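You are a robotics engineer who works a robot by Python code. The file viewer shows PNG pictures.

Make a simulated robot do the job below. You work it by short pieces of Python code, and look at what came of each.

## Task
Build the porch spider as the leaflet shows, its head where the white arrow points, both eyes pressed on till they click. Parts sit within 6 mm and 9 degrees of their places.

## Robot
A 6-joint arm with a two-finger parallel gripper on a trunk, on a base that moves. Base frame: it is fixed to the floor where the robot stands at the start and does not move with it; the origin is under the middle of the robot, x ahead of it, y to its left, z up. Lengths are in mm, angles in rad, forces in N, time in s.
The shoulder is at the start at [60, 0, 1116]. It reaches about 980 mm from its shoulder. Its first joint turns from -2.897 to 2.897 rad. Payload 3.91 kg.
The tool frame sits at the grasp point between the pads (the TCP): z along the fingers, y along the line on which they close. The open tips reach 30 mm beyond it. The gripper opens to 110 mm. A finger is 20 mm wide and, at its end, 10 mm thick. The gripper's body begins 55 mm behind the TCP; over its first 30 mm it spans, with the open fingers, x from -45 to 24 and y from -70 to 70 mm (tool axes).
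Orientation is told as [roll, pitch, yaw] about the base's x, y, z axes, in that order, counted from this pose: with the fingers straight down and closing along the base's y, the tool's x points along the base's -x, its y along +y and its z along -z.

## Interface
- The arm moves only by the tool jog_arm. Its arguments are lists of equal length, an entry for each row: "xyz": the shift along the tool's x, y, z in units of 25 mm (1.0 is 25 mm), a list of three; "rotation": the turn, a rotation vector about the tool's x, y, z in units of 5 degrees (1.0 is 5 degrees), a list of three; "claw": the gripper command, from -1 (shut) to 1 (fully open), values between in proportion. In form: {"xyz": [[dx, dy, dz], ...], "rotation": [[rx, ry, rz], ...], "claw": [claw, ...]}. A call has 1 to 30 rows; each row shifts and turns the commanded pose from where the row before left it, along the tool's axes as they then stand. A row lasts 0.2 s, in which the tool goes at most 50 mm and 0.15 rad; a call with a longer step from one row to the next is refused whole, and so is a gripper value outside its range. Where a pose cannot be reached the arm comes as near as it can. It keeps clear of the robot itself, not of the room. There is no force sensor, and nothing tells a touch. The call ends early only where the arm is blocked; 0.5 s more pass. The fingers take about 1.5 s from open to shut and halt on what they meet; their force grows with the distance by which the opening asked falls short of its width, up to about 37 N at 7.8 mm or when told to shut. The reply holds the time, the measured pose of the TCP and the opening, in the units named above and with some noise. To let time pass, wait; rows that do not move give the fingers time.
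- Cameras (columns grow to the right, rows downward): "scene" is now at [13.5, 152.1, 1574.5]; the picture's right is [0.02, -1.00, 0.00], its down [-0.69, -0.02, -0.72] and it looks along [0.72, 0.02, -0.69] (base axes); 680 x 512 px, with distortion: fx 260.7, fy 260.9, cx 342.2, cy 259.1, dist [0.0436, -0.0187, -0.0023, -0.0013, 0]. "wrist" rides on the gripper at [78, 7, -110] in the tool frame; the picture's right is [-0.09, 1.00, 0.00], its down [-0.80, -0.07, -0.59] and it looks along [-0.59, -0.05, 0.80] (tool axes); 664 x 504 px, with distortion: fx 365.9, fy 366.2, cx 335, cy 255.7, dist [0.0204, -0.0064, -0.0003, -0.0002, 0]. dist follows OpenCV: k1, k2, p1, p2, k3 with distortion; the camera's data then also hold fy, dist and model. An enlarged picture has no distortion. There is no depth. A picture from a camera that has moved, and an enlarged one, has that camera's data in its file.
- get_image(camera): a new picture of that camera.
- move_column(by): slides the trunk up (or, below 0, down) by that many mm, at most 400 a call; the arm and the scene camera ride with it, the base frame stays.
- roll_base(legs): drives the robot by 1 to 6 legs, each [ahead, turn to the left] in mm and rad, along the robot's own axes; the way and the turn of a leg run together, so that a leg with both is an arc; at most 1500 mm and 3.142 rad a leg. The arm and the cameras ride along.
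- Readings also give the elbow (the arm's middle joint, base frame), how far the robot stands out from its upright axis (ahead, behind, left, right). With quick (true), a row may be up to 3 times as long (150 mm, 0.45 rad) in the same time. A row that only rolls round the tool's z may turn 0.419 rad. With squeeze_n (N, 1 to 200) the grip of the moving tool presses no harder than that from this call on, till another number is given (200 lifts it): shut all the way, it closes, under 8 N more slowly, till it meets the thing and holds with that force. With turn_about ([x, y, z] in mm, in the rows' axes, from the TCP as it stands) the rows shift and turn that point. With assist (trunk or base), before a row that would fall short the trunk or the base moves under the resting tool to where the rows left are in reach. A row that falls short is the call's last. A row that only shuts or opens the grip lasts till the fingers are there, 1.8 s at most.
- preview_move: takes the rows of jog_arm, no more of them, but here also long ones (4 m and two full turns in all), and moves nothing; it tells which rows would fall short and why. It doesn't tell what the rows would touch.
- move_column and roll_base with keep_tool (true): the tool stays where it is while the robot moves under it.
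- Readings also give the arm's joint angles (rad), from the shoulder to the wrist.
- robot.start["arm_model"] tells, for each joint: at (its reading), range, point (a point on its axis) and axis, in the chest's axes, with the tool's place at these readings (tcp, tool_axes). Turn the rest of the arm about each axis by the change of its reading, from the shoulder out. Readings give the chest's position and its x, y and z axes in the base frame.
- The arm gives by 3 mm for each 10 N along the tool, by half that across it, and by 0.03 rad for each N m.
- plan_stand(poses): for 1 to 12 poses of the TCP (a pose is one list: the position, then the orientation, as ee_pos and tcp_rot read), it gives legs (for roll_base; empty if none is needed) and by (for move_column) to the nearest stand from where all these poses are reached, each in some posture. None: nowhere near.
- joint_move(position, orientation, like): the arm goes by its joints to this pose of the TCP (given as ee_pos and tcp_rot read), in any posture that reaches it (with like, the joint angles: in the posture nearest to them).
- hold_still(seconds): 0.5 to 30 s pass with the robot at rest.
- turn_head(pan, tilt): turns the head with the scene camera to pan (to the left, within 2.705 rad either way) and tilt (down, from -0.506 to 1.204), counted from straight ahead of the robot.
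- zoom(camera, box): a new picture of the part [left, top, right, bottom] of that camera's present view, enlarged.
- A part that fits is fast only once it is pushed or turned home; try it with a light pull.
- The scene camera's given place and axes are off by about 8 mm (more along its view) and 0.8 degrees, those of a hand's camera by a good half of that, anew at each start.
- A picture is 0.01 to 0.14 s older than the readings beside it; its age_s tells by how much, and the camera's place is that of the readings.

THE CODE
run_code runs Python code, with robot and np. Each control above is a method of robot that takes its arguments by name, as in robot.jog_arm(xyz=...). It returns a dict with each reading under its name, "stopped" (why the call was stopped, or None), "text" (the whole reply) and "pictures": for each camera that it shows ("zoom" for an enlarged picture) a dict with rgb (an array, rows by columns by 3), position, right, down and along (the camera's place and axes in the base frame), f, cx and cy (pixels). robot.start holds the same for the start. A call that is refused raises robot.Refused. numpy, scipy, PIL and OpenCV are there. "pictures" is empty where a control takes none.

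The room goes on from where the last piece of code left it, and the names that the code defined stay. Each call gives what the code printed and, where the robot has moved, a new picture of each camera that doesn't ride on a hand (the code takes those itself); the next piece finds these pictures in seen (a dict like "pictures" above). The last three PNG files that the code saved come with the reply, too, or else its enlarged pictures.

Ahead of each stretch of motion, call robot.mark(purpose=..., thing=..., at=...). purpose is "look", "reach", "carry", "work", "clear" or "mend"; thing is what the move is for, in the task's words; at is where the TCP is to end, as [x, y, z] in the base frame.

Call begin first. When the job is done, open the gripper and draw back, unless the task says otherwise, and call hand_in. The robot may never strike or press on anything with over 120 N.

Request:
begin()

```text
The code runs in /workdir/runs/start0.
time_s: 0.0
ee_pos: [277.5, -237.1, 1146.9]
tcp_rot: [-0.001, 0.0, 0.0]
gripper_width: 109.8
joint angles: [0.833, -0.12, 0.0, 2.257, 0.0, 1.007, -0.833]
elbow: [51.5, 7.0, 1516.5]
trunk travel left (down, up): [-541.0, 69.0]
robot x, y, heading: [-1.4, 0.8, -0.001]
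stands out: [334.0, 260.0, 263.0, 308.0]
chest position: [1.2, -0.5, 1115.3]
chest axes: [[1.0, 0.0, 0.0], [0.0, 1.0, 0.0], [0.0, 0.0, 1.0]]
head pan, tilt: [0.023, 0.761]
at 0 s; pictures: scene
```

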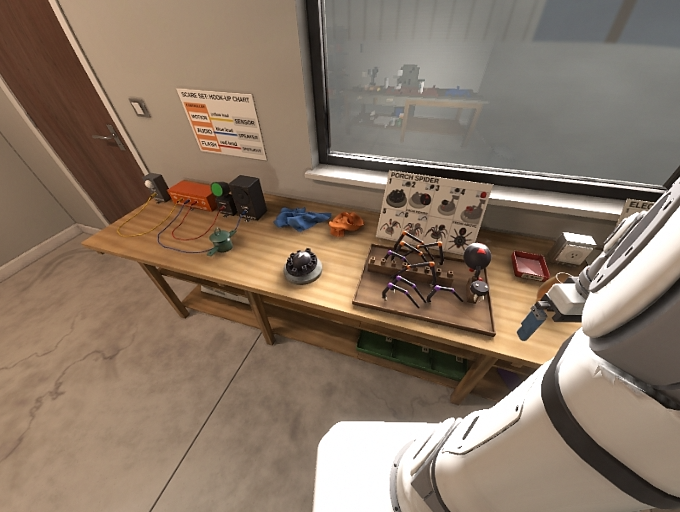

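```python
from PIL import Image
print(robot.start.keys())
print(robot.start['arm_model'])
def Z(cam,box,name):
    r=robot.zoom(camera=cam,box=box)
    p=r['pictures']['zoom']
    Image.fromarray(p['rgb']).save(name)
    print(name,p['rgb'].shape,{k:v for k,v in p.items() if k!='rgb'})
    return p
z1=Z('scene',[372,165,498,260],'leaf.png')
z2=Z('scene',[350,225,500,340],'tray.png')
z3=Z('scene',[265,235,345,295],'body.png')
```

```text
dict_keys(['stopped', 'text', 'time_s', 'ee_pos', 'tcp_rot', 'gripper_width', 'joint angles', 'elbow', 'trunk travel left (down, up)', 'robot x, y, heading', 'stands out', 'chest position', 'chest axes', 'head pan, tilt', 'pictures', 'arm_model'])
{'at': [0.83217, -0.12113, 0.0, 2.25601, -0.00017, 1.00671, -0.832], 'range': [[-2.86234, 2.86234], [-1.46608, 2.05949], [0.0, 0.0], [0.03491, 2.56563], [-2.86234, 2.86234], [-2.00713, 2.00713], [-3.00197, 3.00197]], 'point': [[60.0, 0.0, -159.8], [60.0, 0.0, 0.2], [50.2, 10.7, 119.3], [52.7, 8.0, 401.8], [133.7, -80.9, 370.4], [276.8, -238.1, 235.9], [276.8, -238.1, 165.9]], 'axis': [[0.0, 0.0, -1.0], [0.7394, 0.6733, 0.0], [0.0, 0.0, 0.0], [0.7394, 0.6733, 0.0], [0.5689, -0.6249, -0.5347], [0.7394, 0.6733, -0.0001], [-0.0001, -0.0001, -1.0]], 'slides': [False, False, False, False, False, False, False], 'tcp': [276.8, -238.2, 30.9], 'tool_axes': [[-1.0, 0.0, 0.0001], [0.0, 1.0, -0.0001], [-0.0001, -0.0001, -1.0]]}
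leaf.png (513, 680, 3) {'position': array([  13.5,  152.1, 1574.5]), 'right': array([ 0.023 , -0.9997,  0.    ]), 'down': array([-0.6891, -0.0158, -0.7245]), 'along': array([ 0.7243,  0.0166, -0.6893]), 'f': 1418.0, 'cx': -159.9, 'cy': 507.2, 'age_s': 0.1}
tray.png (513, 680, 3) {'position': array([  13.5,  152.1, 1574.5]), 'right': array([ 0.023 , -0.9997,  0.    ]), 'down': array([-0.6891, -0.0158, -0.7245]), 'along': array([ 0.7243,  0.0166, -0.6893]), 'f': 1166.8, 'cx': -26.9, 'cy': 152.2, 'age_s': 0.1}
body.png (513, 680, 3) {'position': array([  13.5,  152.1, 1574.5]), 'right': array([ 0.023 , -0.9997,  0.    ]), 'down': array([-0.6891, -0.0158, -0.7245]), 'along': array([ 0.7243,  0.0166, -0.6893]), 'f': 2225.8, 'cx': 655.6, 'cy': 206.2, 'age_s': 0.1}
at 0 s; pictures: leaf.png, tray.png, body.png
```

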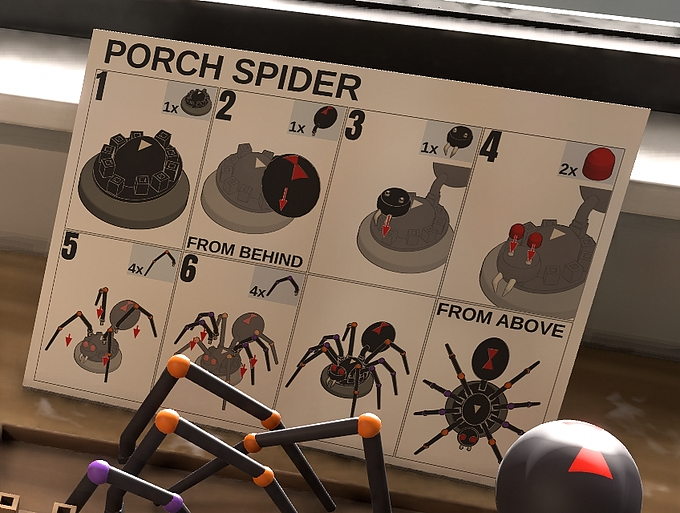

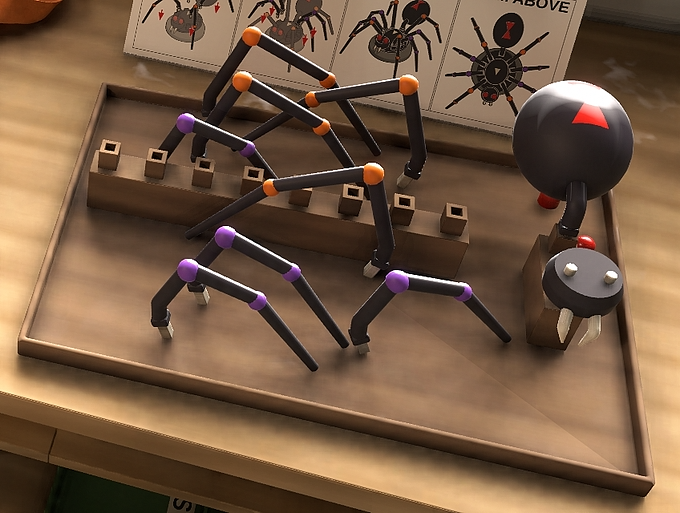

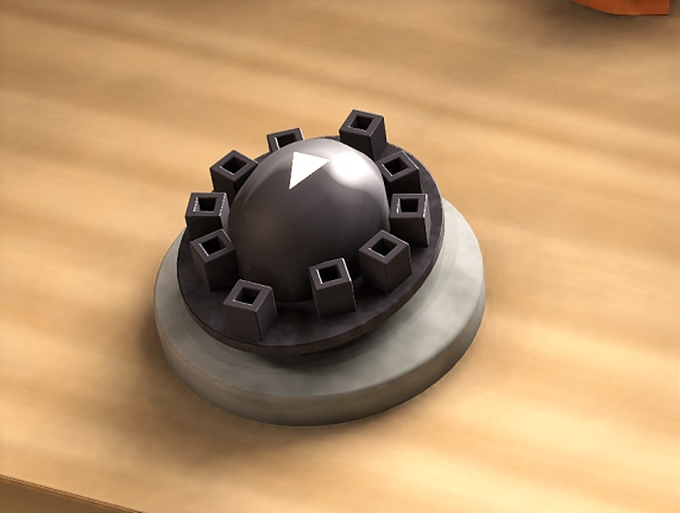

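```python
z1=Z('scene',[382,175,442,220],'l1.png')
z2=Z('scene',[435,180,495,225],'l2.png')
z3=Z('scene',[374,205,434,250],'l3.png')
```

```text
l1.png (513, 680, 3) {'position': array([  13.5,  152.1, 1574.5]), 'right': array([ 0.023 , -0.9997,  0.    ]), 'down': array([-0.6891, -0.0158, -0.7245]), 'along': array([ 0.7243,  0.0166, -0.6893]), 'f': 2975.0, 'cx': -452.1, 'cy': 953.2, 'age_s': 0.1}
l2.png (513, 680, 3) {'position': array([  13.5,  152.1, 1574.5]), 'right': array([ 0.023 , -0.9997,  0.    ]), 'down': array([-0.6891, -0.0158, -0.7245]), 'along': array([ 0.7243,  0.0166, -0.6893]), 'f': 2986.8, 'cx': -1052.7, 'cy': 896.1, 'age_s': 0.1}
l3.png (513, 680, 3) {'position': array([  13.5,  152.1, 1574.5]), 'right': array([ 0.023 , -0.9997,  0.    ]), 'down': array([-0.6891, -0.0158, -0.7245]), 'along': array([ 0.7243,  0.0166, -0.6893]), 'f': 2970.8, 'cx': -362.0, 'cy': 614.1, 'age_s': 0.1}
at 0 s; pictures: l1.png, l2.png, l3.png
```

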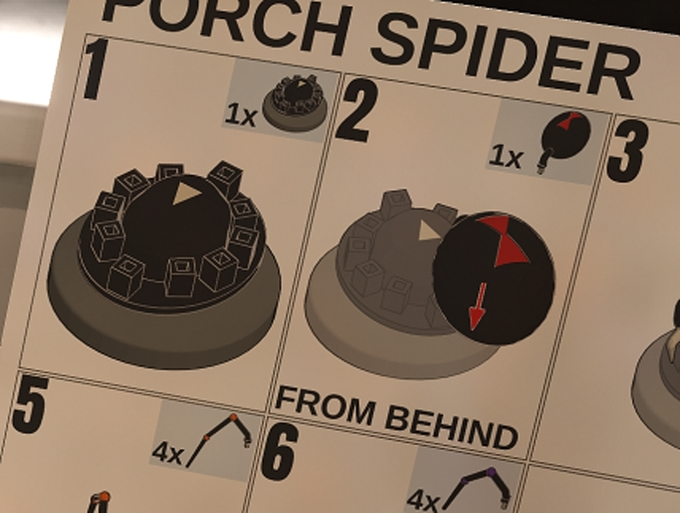

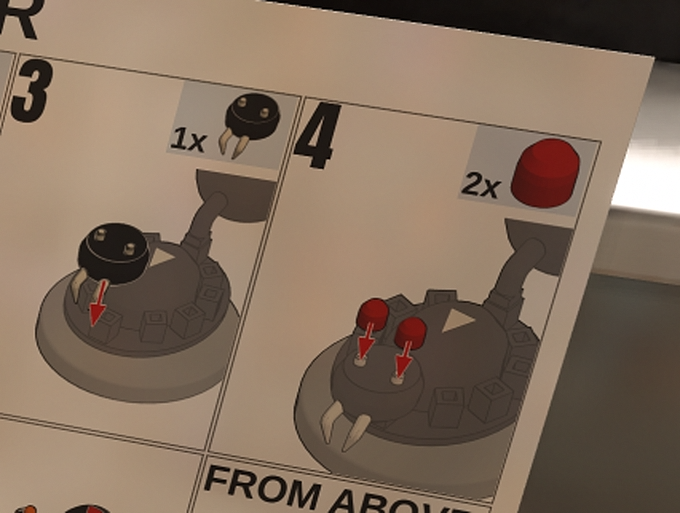

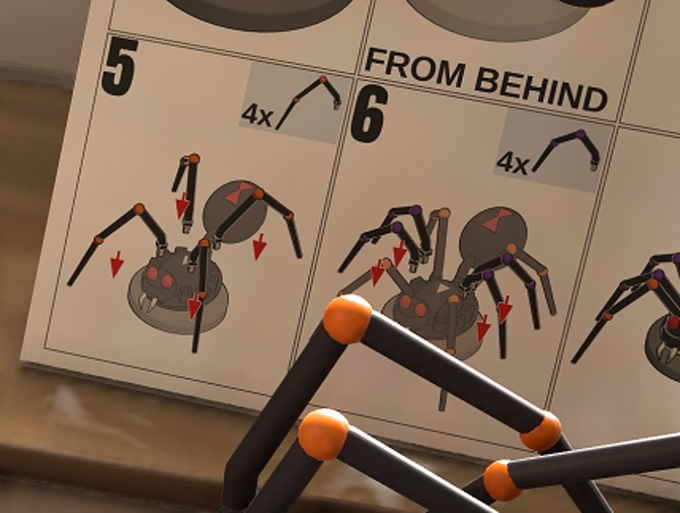

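```python
z1=Z('scene',[425,212,485,257],'l4.png')
z2=Z('scene',[440,220,480,255],'l5.png')
z3=Z('scene',[445,238,515,310],'l6.png')
```

```text
l4.png (513, 680, 3) {'position': array([  13.5,  152.1, 1574.5]), 'right': array([ 0.023 , -0.9997,  0.    ]), 'down': array([-0.6891, -0.0158, -0.7245]), 'along': array([ 0.7243,  0.0166, -0.6893]), 'f': 2986.8, 'cx': -942.6, 'cy': 535.2, 'age_s': 0.1}
l5.png (513, 680, 3) {'position': array([  13.5,  152.1, 1574.5]), 'right': array([ 0.023 , -0.9997,  0.    ]), 'down': array([-0.6891, -0.0158, -0.7245]), 'along': array([ 0.7243,  0.0166, -0.6893]), 'f': 3848.3, 'cx': -1386.0, 'cy': 571.1, 'age_s': 0.1}
l6.png (513, 680, 3) {'position': array([  13.5,  152.1, 1574.5]), 'right': array([ 0.023 , -0.9997,  0.    ]), 'down': array([-0.6891, -0.0158, -0.7245]), 'along': array([ 0.7243,  0.0166, -0.6893]), 'f': 1870.2, 'cx': -638.9, 'cy': 149.8, 'age_s': 0.1}
at 0 s; pictures: l4.png, l5.png, l6.png
```

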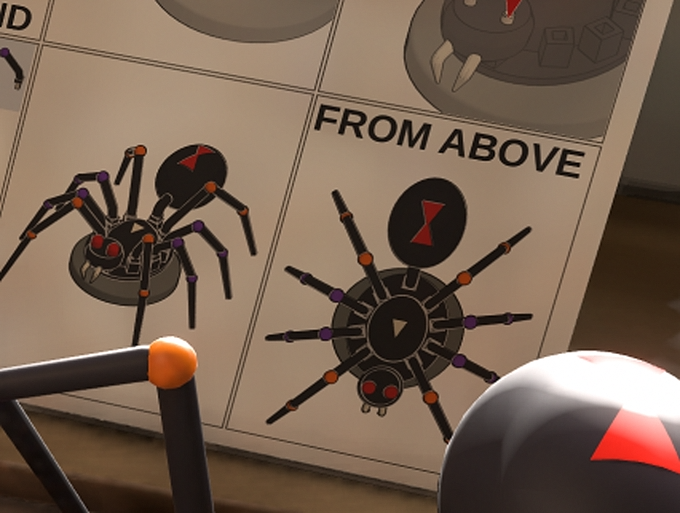

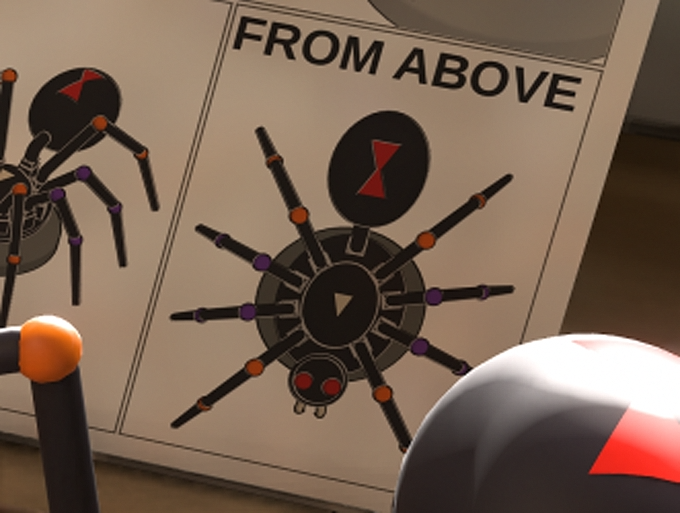

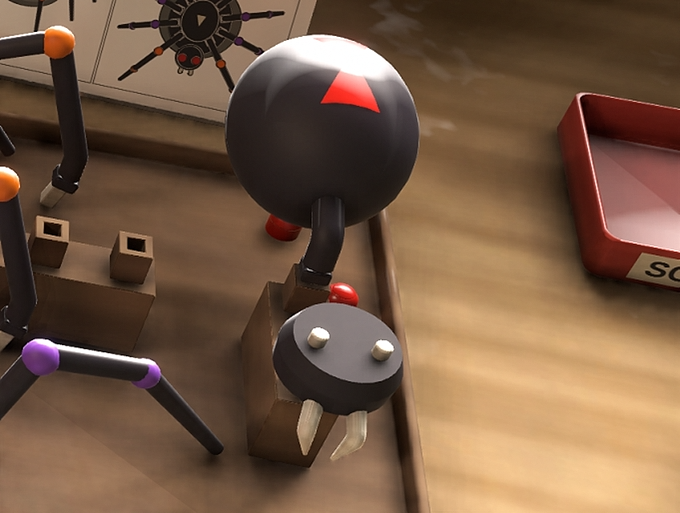

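```python
z1=Z('scene',[360,228,430,280],'t1.png')
z2=Z('scene',[370,265,440,318],'t2.png')
z3=Z('scene',[405,230,475,310],'t3.png')
```

```text
t1.png (513, 680, 3) {'position': array([  13.5,  152.1, 1574.5]), 'right': array([ 0.023 , -0.9997,  0.    ]), 'down': array([-0.6891, -0.0158, -0.7245]), 'along': array([ 0.7243,  0.0166, -0.6893]), 'f': 2543.4, 'cx': -173.8, 'cy': 305.8, 'age_s': 0.1}
t2.png (513, 680, 3) {'position': array([  13.5,  152.1, 1574.5]), 'right': array([ 0.023 , -0.9997,  0.    ]), 'down': array([-0.6891, -0.0158, -0.7245]), 'along': array([ 0.7243,  0.0166, -0.6893]), 'f': 2529.1, 'cx': -267.0, 'cy': -57.7, 'age_s': 0.1}
t3.png (513, 680, 3) {'position': array([  13.5,  152.1, 1574.5]), 'right': array([ 0.023 , -0.9997,  0.    ]), 'down': array([-0.6891, -0.0158, -0.7245]), 'along': array([ 0.7243,  0.0166, -0.6893]), 'f': 1678.1, 'cx': -285.7, 'cy': 186.0, 'age_s': 0.1}
at 0 s; pictures: t1.png, t2.png, t3.png
```

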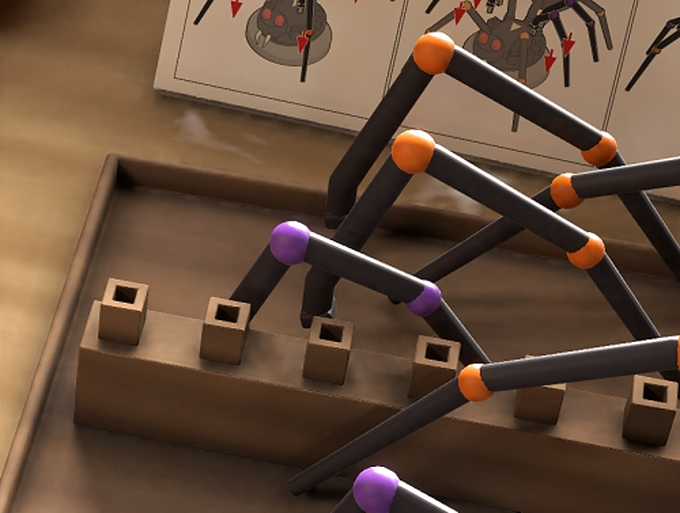

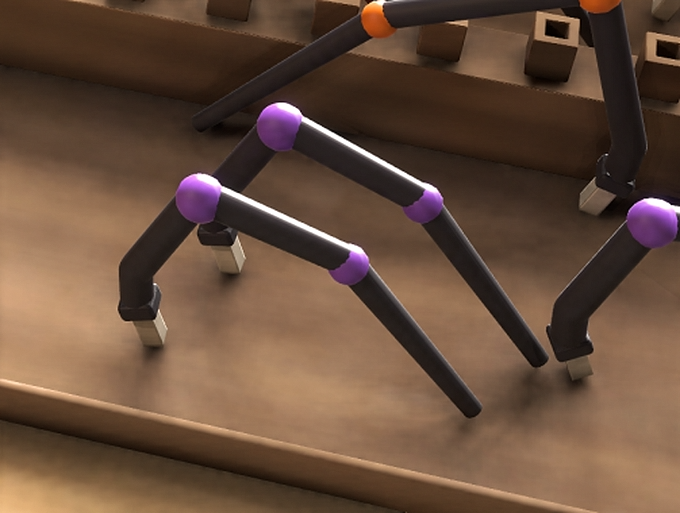

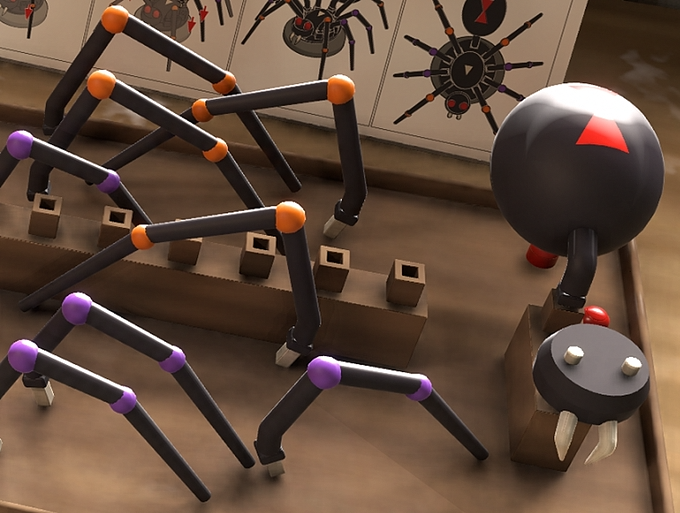

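```python
r=robot.get_image(camera='wrist')
print(r['text'])
w0=r['pictures']['wrist']
print({k:v for k,v in w0.items() if k!='rgb'})
Image.fromarray(w0['rgb']).save('w0.png')
r=robot.get_image(camera='scene')
s0=r['pictures']['scene']
print({k:v for k,v in s0.items() if k!='rgb'})
Image.fromarray(s0['rgb']).resize((1360,1024),Image.LANCZOS).save('s0.png')
```

```text
taken
{'position': array([ 198.4, -231.3, 1256.5]), 'right': array([ 8.780e-02,  9.961e-01, -2.000e-04]), 'down': array([ 0.8009, -0.0704,  0.5946]), 'along': array([ 0.5923, -0.0523, -0.8041]), 'f': 365.9, 'cx': 335.0, 'cy': 255.7, 'fy': 366.2, 'dist': array([ 0.0204, -0.0064, -0.0003, -0.0002,  0.    ]), 'model': 'radial', 'age_s': 0.098}
{'position': array([  13.5,  152.1, 1574.5]), 'right': array([ 0.023 , -0.9997,  0.    ]), 'down': array([-0.6891, -0.0158, -0.7245]), 'along': array([ 0.7243,  0.0166, -0.6893]), 'f': 260.7, 'cx': 342.2, 'cy': 259.1, 'fy': 260.9, 'dist': array([ 0.0436, -0.0187, -0.0023, -0.0013,  0.    ]), 'model': 'radial', 'age_s': 0.1}
at 0 s; pictures: w0.png, s0.png
```

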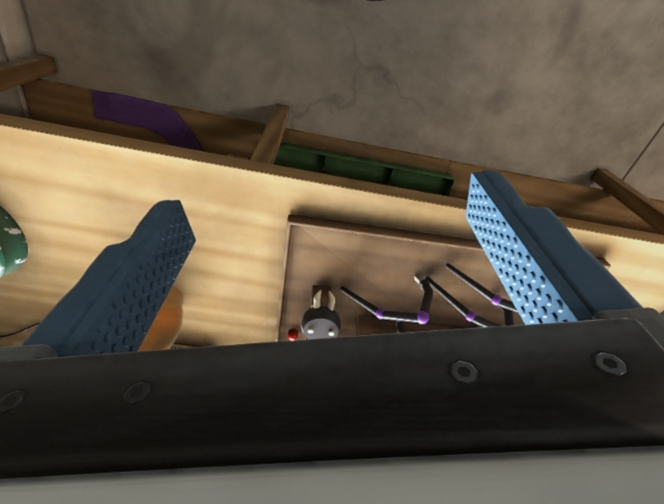

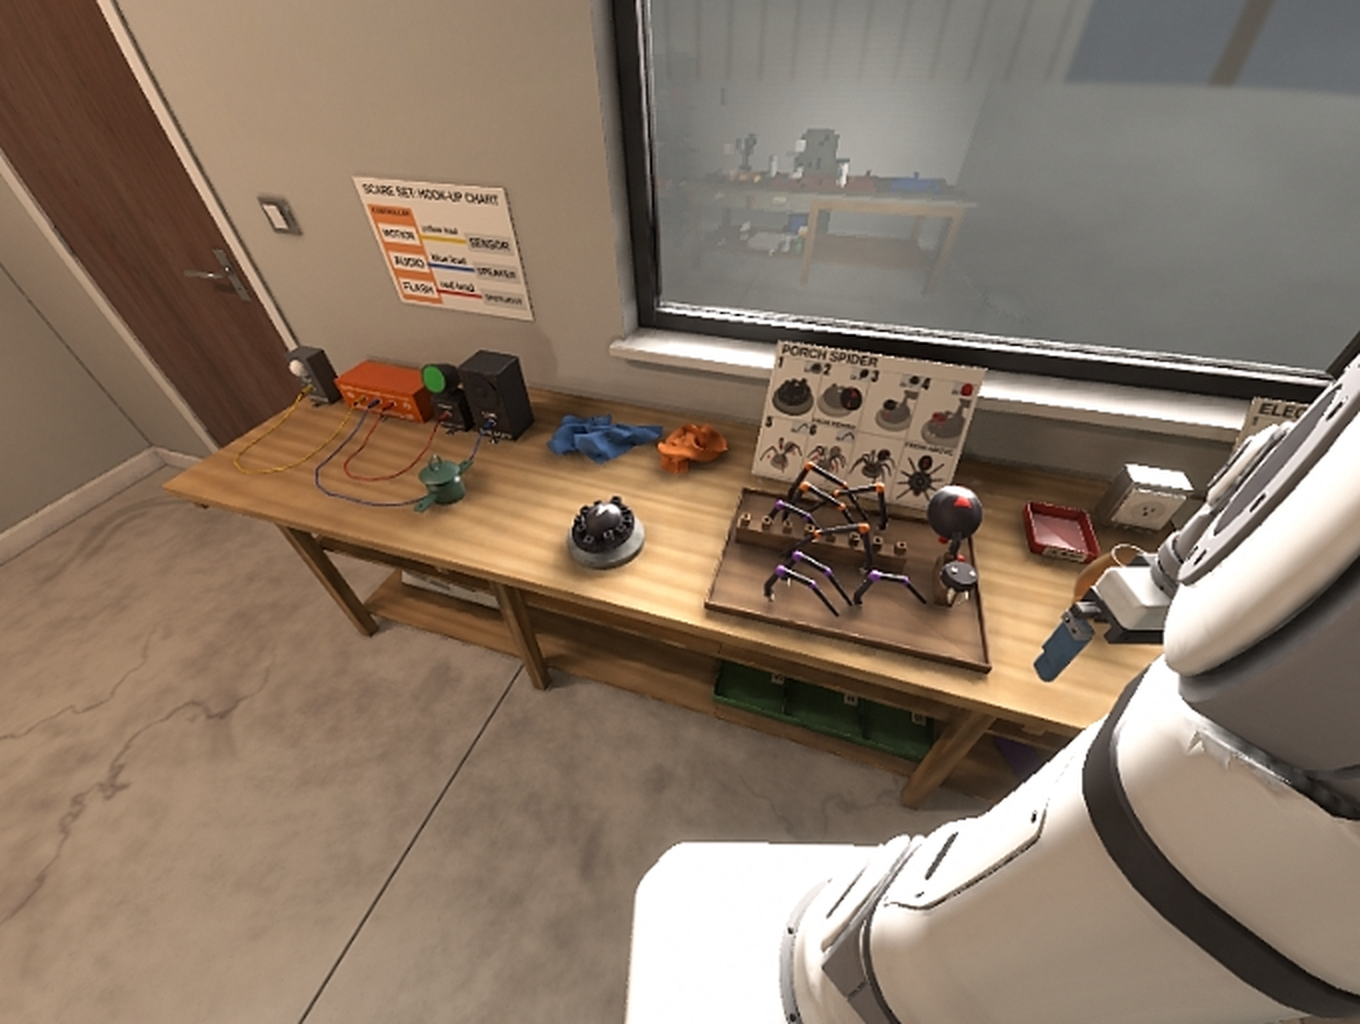

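```python
import cv2, pickle
from scipy.spatial.transform import Rotation as Rot
from scipy.optimize import least_squares
np.set_printoptions(precision=2,suppress=True,linewidth=150)
def Z(cam,box,name=None):
    r=robot.zoom(camera=cam,box=[float(b) for b in box])
    p=r['pictures']['zoom']
    if name: Image.fromarray(p['rgb']).save(name)
    return p
def camR(p): 
    return np.array([p['right'],p['down'],p['along']],float)
def ray(p,u,v):
    fx=p['f'];fy=p.get('fy',fx)
    if 'dist' in p and p['dist'] is not None:
        K=np.array([[fx,0,p['cx']],[0,fy,p['cy']],[0,0,1.]])
        x,y=cv2.undistortPoints(np.array([[[u,v]]],float),K,np.array(p['dist'],float))[0,0]
    else: x,y=(u-p['cx'])/fx,(v-p['cy'])/fy
    d=camR(p).T@np.array([x,y,1.]);return np.array(p['position'],float),d/np.linalg.norm(d)
def proj(p,X):
    X=np.atleast_2d(np.array(X,float))
    c=(X-np.array(p['position']))@camR(p).T
    x=c[:,0]/c[:,2];y=c[:,1]/c[:,2]
    if 'dist' in p and p['dist'] is not None:
        k1,k2,p1,p2,k3=p['dist'];r2=x*x+y*y;s=1+k1*r2+k2*r2*r2+k3*r2**3
        x,y=x*s+2*p1*x*y+p2*(r2+2*x*x),y*s+p1*(r2+2*y*y)+2*p2*x*y
    return np.stack([p['f']*x+p['cx'],p.get('fy',p['f'])*y+p['cy']],1)
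def onz(p,u,v,z):
    o,d=ray(p,u,v);return o+d*(z-o[2])/d[2]
def tri(*obs):
    A=np.zeros((3,3));b=np.zeros(3);rs=[]
    for p,u,v in obs:
        o,d=ray(p,u,v);M=np.eye(3)-np.outer(d,d);A+=M;b+=M@o;rs.append((o,M))
    X=np.linalg.solve(A,b);return X,np.array([np.linalg.norm(M@(X-o)) for o,M in rs])
wz1=Z('wrist',[270,205,450,345],'wz1.png')
wz2=Z('wrist',[400,230,540,340],'wz2.png')
sz_tray=Z('scene',[350,225,500,340],'tray.png')
```

```text
at 0 s; pictures: wz1.png, wz2.png, tray.png
```

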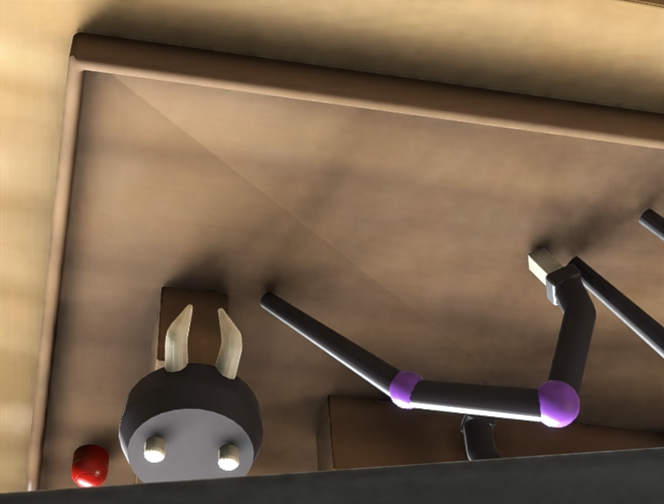

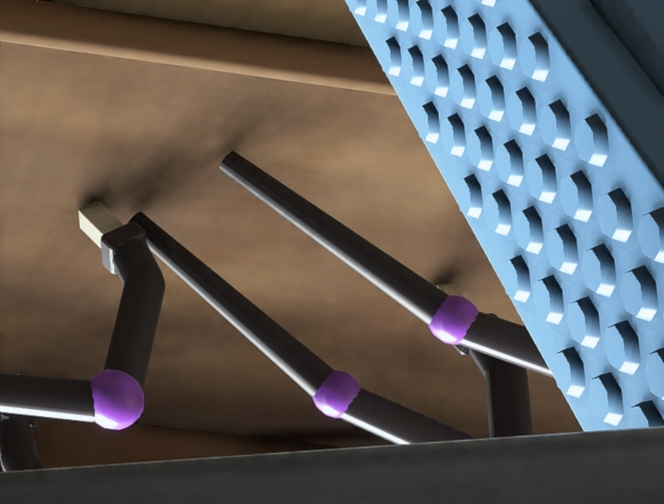

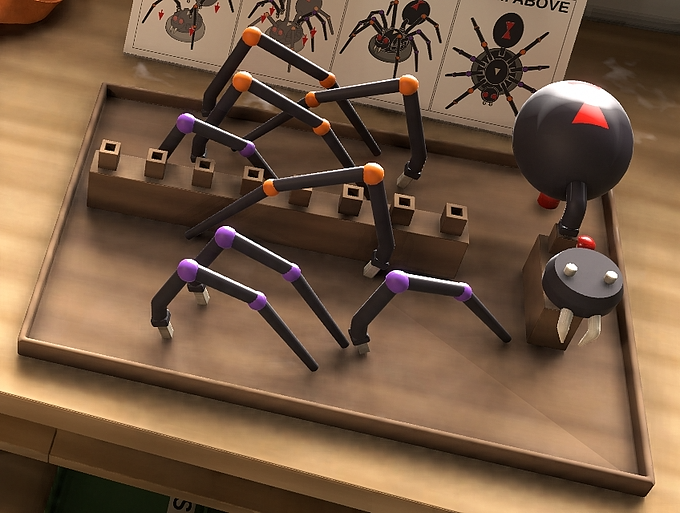

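```python
for n,a,b in [('tray corner top',(650,482),(76,38)),('knee',(398,281),(559,403)),('ankle',(464,291),(404,389)),('foot',(508,340),(266,299)),('peg',(362,349),(535,258)),
 ('eyepegR',(611,275),(154,454)),('eyepegL',(571,268),(228,461)),('eye',(586,243),(90,467))]:
    print(n,*tri((sz_tray,*a),(wz1,*b)))
for n,a,b in [('ankle2',(291,272),(337,394)),('ankle3',(258,301),(453,319)),('foot2',(346,346),(138,217)),('foot3',(315,368),(228,158))]:
    print(n,*tri((sz_tray,*a),(wz2,*b)))
```

```text
tray corner top [ 448.26 -313.21  838.02] [10.65 10.65]
knee [ 572.01 -145.87  911.59] [5.69 5.69]
ankle [ 580.22 -201.99  891.59] [5.85 5.85]
foot [ 582.89 -255.34  829.96] [5.65 5.65]
peg [ 572.61 -139.52  827.54] [6.15 6.15]
eyepegR [ 576.17 -299.09  919.45] [4.62 4.62]
eyepegL [ 581.06 -271.42  920.78] [4.64 4.64]
eye [ 683.75 -349.53  831.63] [7.75 7.75]
ankle2 [593.46 -74.62 894.91] [5.55 5.55]
ankle3 [563.34 -45.07 896.27] [5.65 5.65]
foot2 [ 568.99 -124.53  835.4 ] [6.36 6.36]
foot3 [547.78 -96.92 834.57] [6.64 6.64]
at 0 s; pictures: none, as the robot has not moved
```

```python
zt=825
for n,(u,v) in dict(edgeL=(82,244),edgeM=(300,307),edgeR=(545,364),back1=(265,195),back2=(560,235),body=(303,271),trayNL=(353,304),trayNR=(494,335),trayFL=(371,245),trayFR=(487,259),leafL=(376,237),leafR=(468,254),sill=(306,178)).items():
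    print(n,onz(s0,u,v,zt))
for n,(u,v) in dict(leg1=(270,345),leg2=(455,403),leg0=(184,318)).items(): print(n,onz(s0,u,v,0))
sz_body=Z('scene',[265,235,345,295])
sock0=[(249,294),(329,271),(383,246),(408,204),(398,165),(362,121),(285,138),(232,163),(206,204),(211,245)]
for u,v in sock0: print(onz(sz_body,u,v,880))
for u,v in [(153,300),(486,290),(310,426)]: print(onz(sz_body,u,v,830))
```

```text
edgeL [ 866.01 1290.8   825.  ]
edgeM [555.24 311.74 825.  ]
edgeR [ 373.16 -426.83  825.  ]
back1 [1307.14  610.92  825.  ]
back2 [ 978.71 -810.32  825.  ]
body [728.83 324.32 825.  ]
trayNL [572.11 126.73 825.  ]
trayNR [ 463.09 -318.23  825.  ]
trayFL [894.23  44.97 825.  ]
trayFR [ 814.33 -427.83  825.  ]
leafL [950.98  18.96 825.  ]
leafR [ 843.64 -360.45  825.  ]
sill [1516.19  408.37  825.  ]
leg1 [850.01 638.51   0.  ]
leg2 [ 533.51 -457.1     0.  ]
leg0 [1043.36 1280.85    0.  ]
[683.85 344.23 880.  ]
[698.68 311.29 880.  ]
[714.83 289.32 880.  ]
[742.13 281.02 880.  ]
[768.12 288.34 880.  ]
[798.36 308.59 880.  ]
[785.54 343.17 880.  ]
[767.72 365.17 880.  ]
[740.02 372.53 880.  ]
[713.7  365.83 880.  ]
[727.21 402.05 830.  ]
[737.25 247.87 830.  ]
[652.16 318.71 830.  ]
at 0 s; pictures: 019_zoom.png
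```

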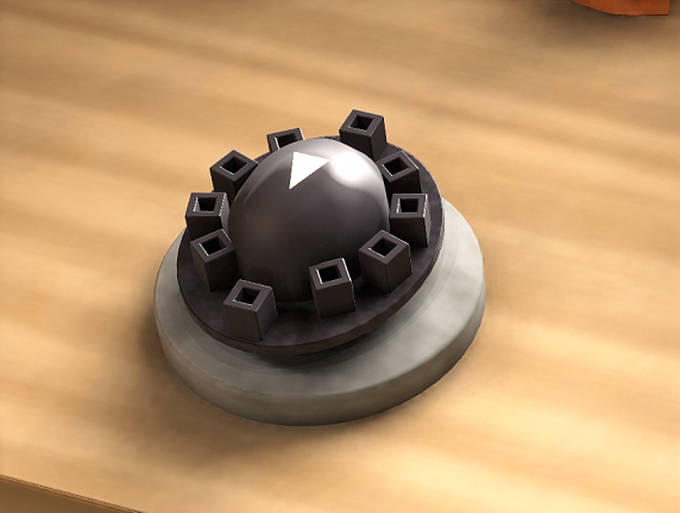

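```python
import time, os
print(os.cpu_count())
V={}
V['s0']=dict(cam='scene',full=s0,z={})
for n,b in dict(body=[262,236,346,299],far=[362,222,462,297],near=[366,256,470,334],right=[436,236,526,316]).items():
    V['s0']['z'][n]=Z('scene',b,f's0_{n}.png')
V['w0']=dict(cam='wrist',full=w0,z=dict(a=wz1,b=wz2))
for z in (250,300,350,400): print(z,onz(s0,340,422,z),onz(s0,318,445,z))
print({k:v for k,v in robot.start.items() if k not in('pictures','arm_model')})
```

```text
2
250 [360.54 169.2  250.  ] [275.61 258.51 250.  ]
300 [347.43 168.55 300.  ] [265.71 254.49 300.  ]
350 [334.33 167.91 350.  ] [255.82 250.47 350.  ]
400 [321.23 167.26 400.  ] [245.92 246.46 400.  ]
{'stopped': None, 'text': 'time_s: 0.0\nee_pos: [277.5, -237.1, 1146.9]\ntcp_rot: [-0.001, 0.0, 0.0]\ngripper_width: 109.8\njoint angles: [0.833, -0.12, 0.0, 2.257, 0.0, 1.007, -0.833]\nelbow: [51.5, 7.0, 1516.5]\ntrunk travel left (down, up): [-541.0, 69.0]\nrobot x, y, heading: [-1.4, 0.8, -0.001]\nstands out: [334.0, 260.0, 263.0, 308.0]\nchest position: [1.2, -0.5, 1115.3]\nchest axes: [[1.0, 0.0, 0.0], [0.0, 1.0, 0.0], [0.0, 0.0, 1.0]]\nhead pan, tilt: [0.023, 0.761]', 'time_s': 0.0, 'ee_pos': [277.5, -237.1, 1146.9], 'tcp_rot': [-0.001, 0.0, 0.0], 'gripper_width': 109.8, 'joint angles': [0.833, -0.12, 0.0, 2.257, 0.0, 1.007, -0.833], 'elbow': [51.5, 7.0, 1516.5], 'trunk travel left (down, up)': [-541.0, 69.0], 'robot x, y, heading': [-1.4, 0.8, -0.001], 'stands out': [334.0, 260.0, 263.0, 308.0], 'chest position': [1.2, -0.5, 1115.3], 'chest axes': [[1.0, 0.0, 0.0], [0.0, 1.0, 0.0], [0.0, 0.0, 1.0]], 'head pan, tilt': [0.023, 0.761]}
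at 0 s; pictures: s0_far.png, s0_near.png, s0_right.png
```

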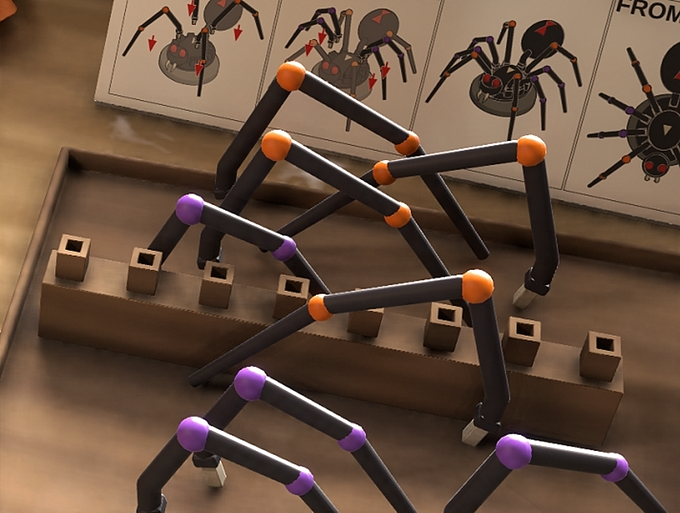

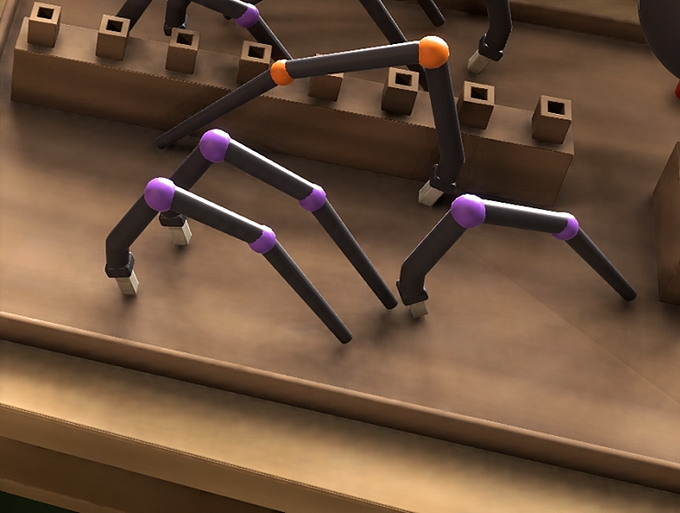

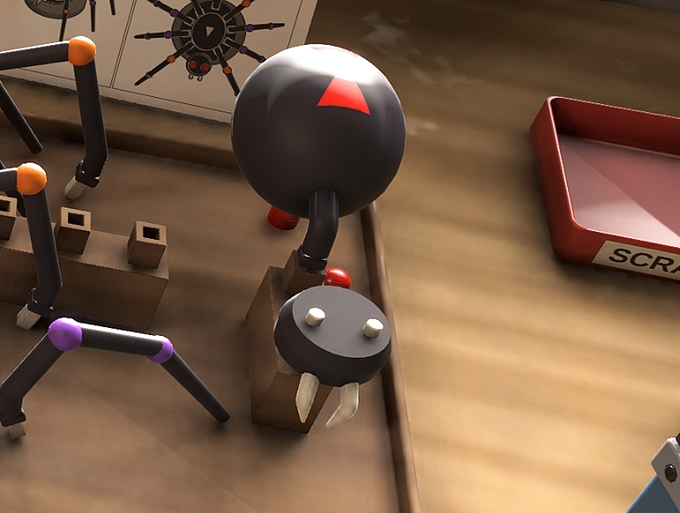

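```python
a=Z('scene',[330,300,530,420],'under.png')
b=Z('wrist',[200,70,460,230],'under2.png')
print(tri((s0,455,403),(w0,283,106)), tri((s0,270,345),(w0,598,170)))
print(tri((s0,357,349),(w0,449,177)))
```

```text
(array([ 476.36, -403.04,  146.39]), array([9.01, 9.01])) (array([792.66, 609.59,  86.32]), array([10.18, 10.18]))
(array([724.44,  83.87, 186.83]), array([10.57, 10.57]))
at 0 s; pictures: under.png, under2.png
```

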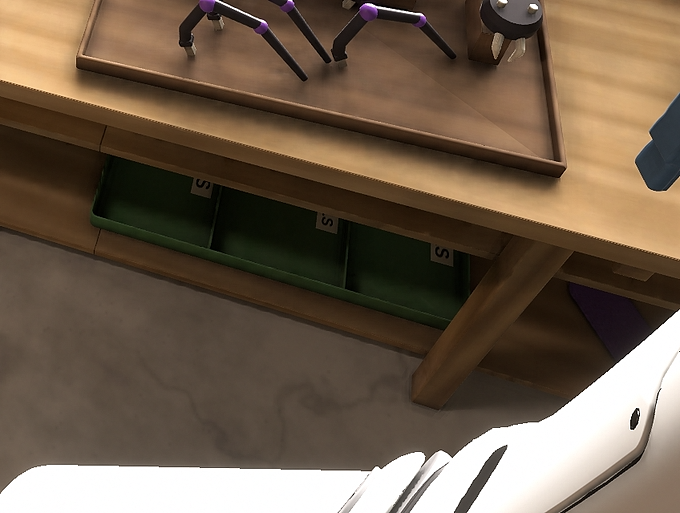

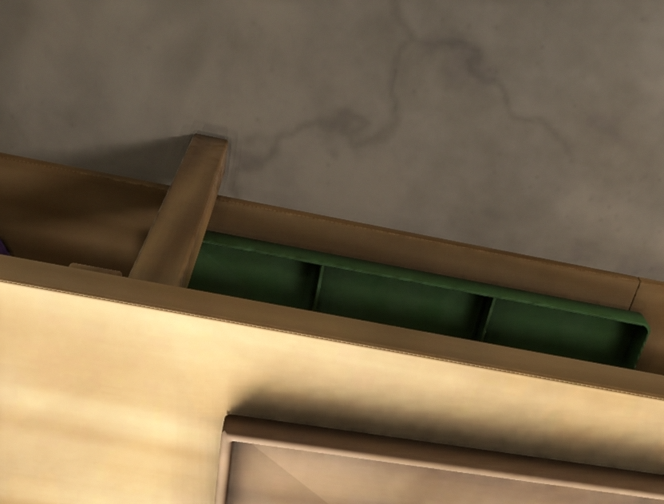

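```python
robot.mark(purpose='reach',thing='abdomen of the spider',at=[527,-95,1147])
r=robot.roll_base(legs=[[190,0.35]])
print(r['text'])
last=r
```

```text
time_s: 2.1
ee_pos: [528.8, -107.8, 1147.7]
tcp_rot: [0.001, 0.0, 0.343]
gripper_width: 109.8
joint angles: [0.833, -0.12, 0.0, 2.255, 0.0, 1.009, -0.831]
elbow: [232.8, 47.7, 1516.0]
trunk travel left (down, up): [-541.0, 69.0]
robot x, y, heading: [188.2, 19.4, 0.346]
stands out: [335.0, 260.0, 263.0, 308.0]
chest position: [187.4, 23.0, 1116.2]
chest axes: [[0.9419, 0.3358, -0.0006], [-0.3358, 0.9419, -0.0004], [0.0004, 0.0005, 1.0]]
head pan, tilt: [0.023, 0.761]
at 2 s; pictures: scene
```

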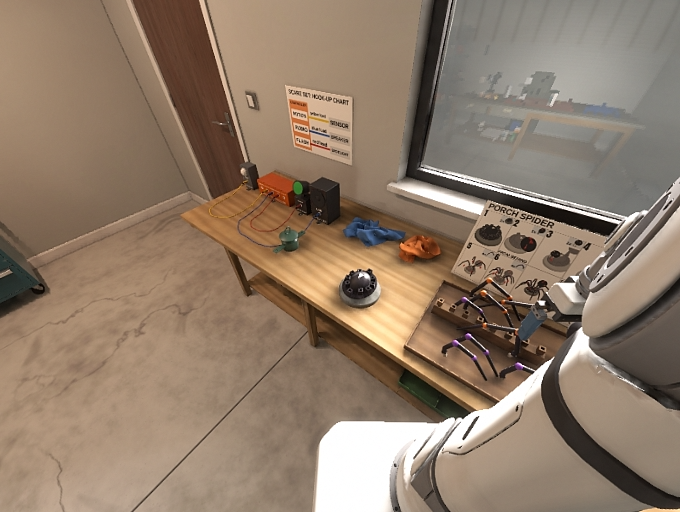

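```python
def snap(name,cam,boxes=None,save=True):
    r=robot.get_image(camera=cam)
    p=r['pictures'][cam]
    V[name]=dict(cam=cam,full=p,z={},r={k:v for k,v in r.items() if k!='pictures'})
    if save: Image.fromarray(p['rgb']).save(f'{name}.png')
    for n,b in (boxes or {}).items():
        V[name]['z'][n]=Z(cam,b,f'{name}_{n}.png')
    return p
s1=snap('s1','scene',dict(body=[318,256,402,319],far=[430,268,550,358],near=[425,325,535,407]),save=False)
print(V['s1']['r'])
```

```text
{'stopped': None, 'text': 'taken', 'taken': ''}
at 2 s; pictures: s1_body.png, s1_far.png, s1_near.png
```

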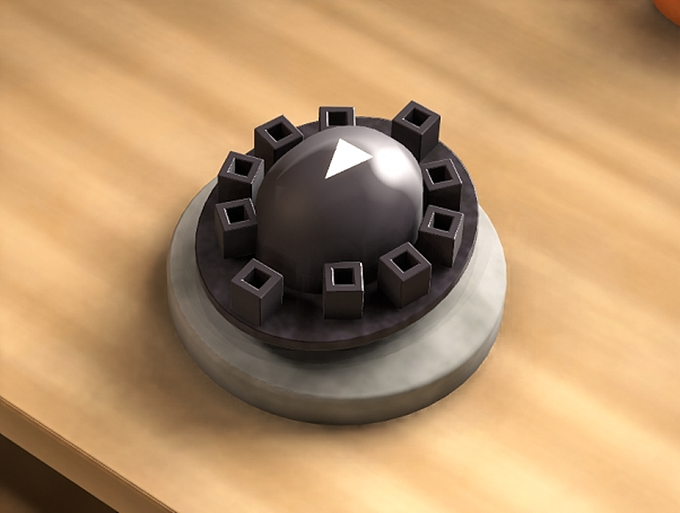

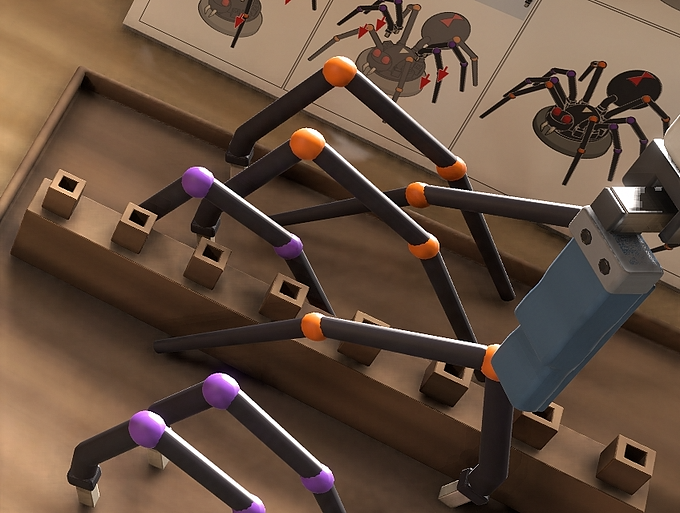

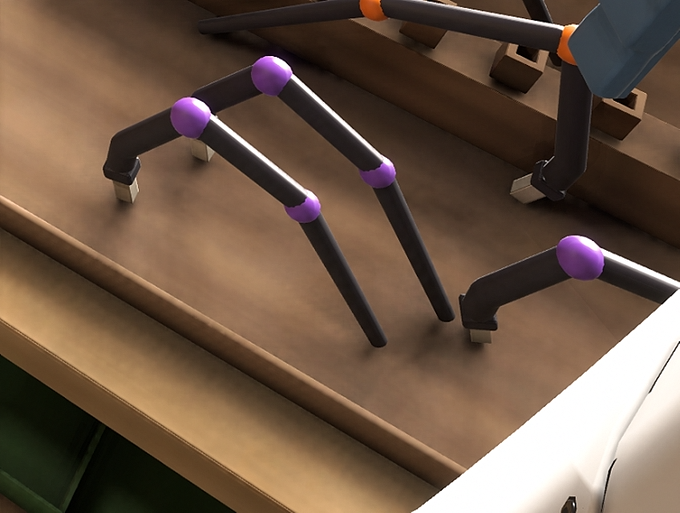

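```python
w1=snap('w1','wrist')
print({k:v for k,v in w1.items() if k!='rgb'})
```

```text
{'position': array([ 453.2, -128.6, 1257.7]), 'right': array([-0.25,  0.97, -0.  ]), 'down': array([0.78, 0.2 , 0.59]), 'along': array([ 0.57,  0.15, -0.8 ]), 'f': 365.9, 'cx': 335.0, 'cy': 255.7, 'fy': 366.2, 'dist': array([ 0.02, -0.01, -0.  , -0.  ,  0.  ]), 'model': 'radial', 'age_s': 0.129}
at 2 s; pictures: w1.png
```

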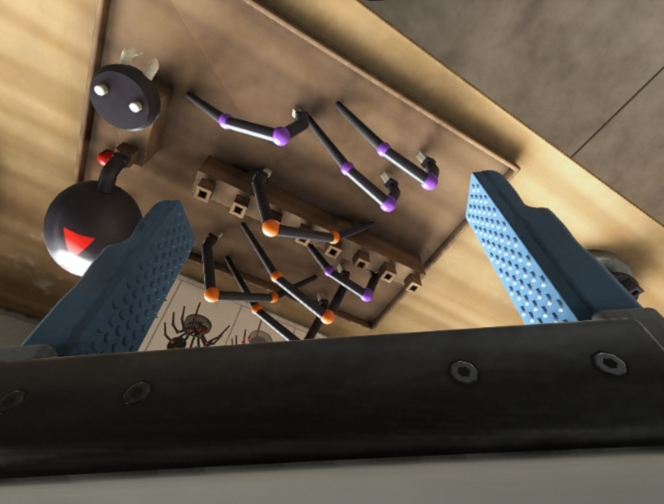

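```python
for n,b in dict(near=[270,85,450,222],far=[185,205,390,360],left=[30,40,230,192]).items():
    V['w1']['z'][n]=Z('wrist',b,f'w1_{n}.png')
```

```text
at 2 s; pictures: w1_near.png, w1_far.png, w1_left.png
```

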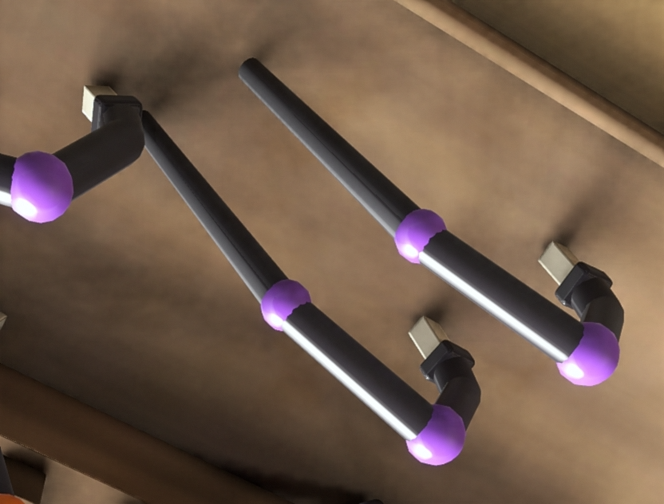

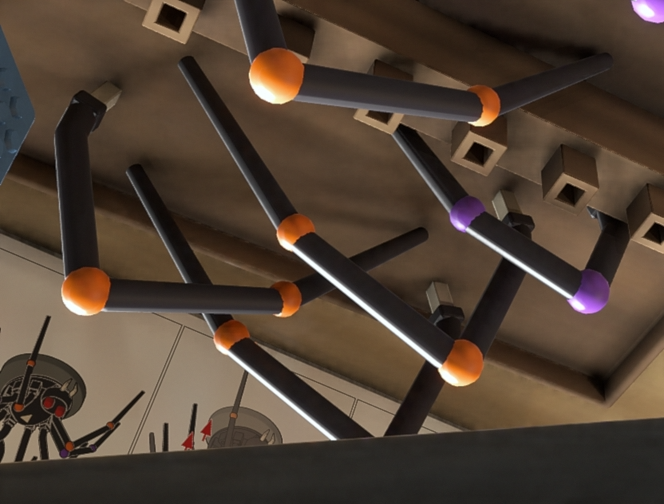

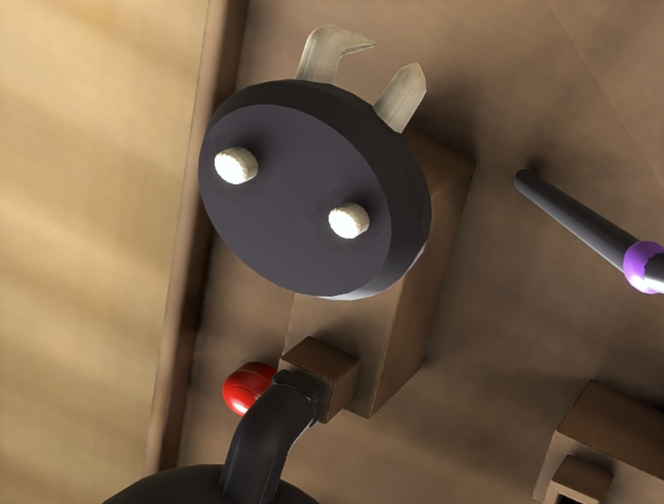

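```python
for n,b in dict(rack=[290,190,440,304],abd=[20,130,220,282],mid=[175,85,375,237]).items():
    V['w1']['z'][n]=Z('wrist',b,f'w1_{n}.png')
print(repr(V['w1']['full']['position']), V['w1']['full']['right'].tolist(), [V['w1']['z'][n]['position'].tolist() for n in V['w1']['z']])
```

```text
array([ 453.2, -128.6, 1257.7]) [-0.251, 0.968, -0.0008] [[453.2, -128.6, 1257.7], [453.2, -128.6, 1257.7], [453.2, -128.6, 1257.7], [453.2, -128.6, 1257.7], [453.2, -128.6, 1257.7], [453.2, -128.6, 1257.7]]
at 2 s; pictures: w1_rack.png, w1_abd.png, w1_mid.png
```

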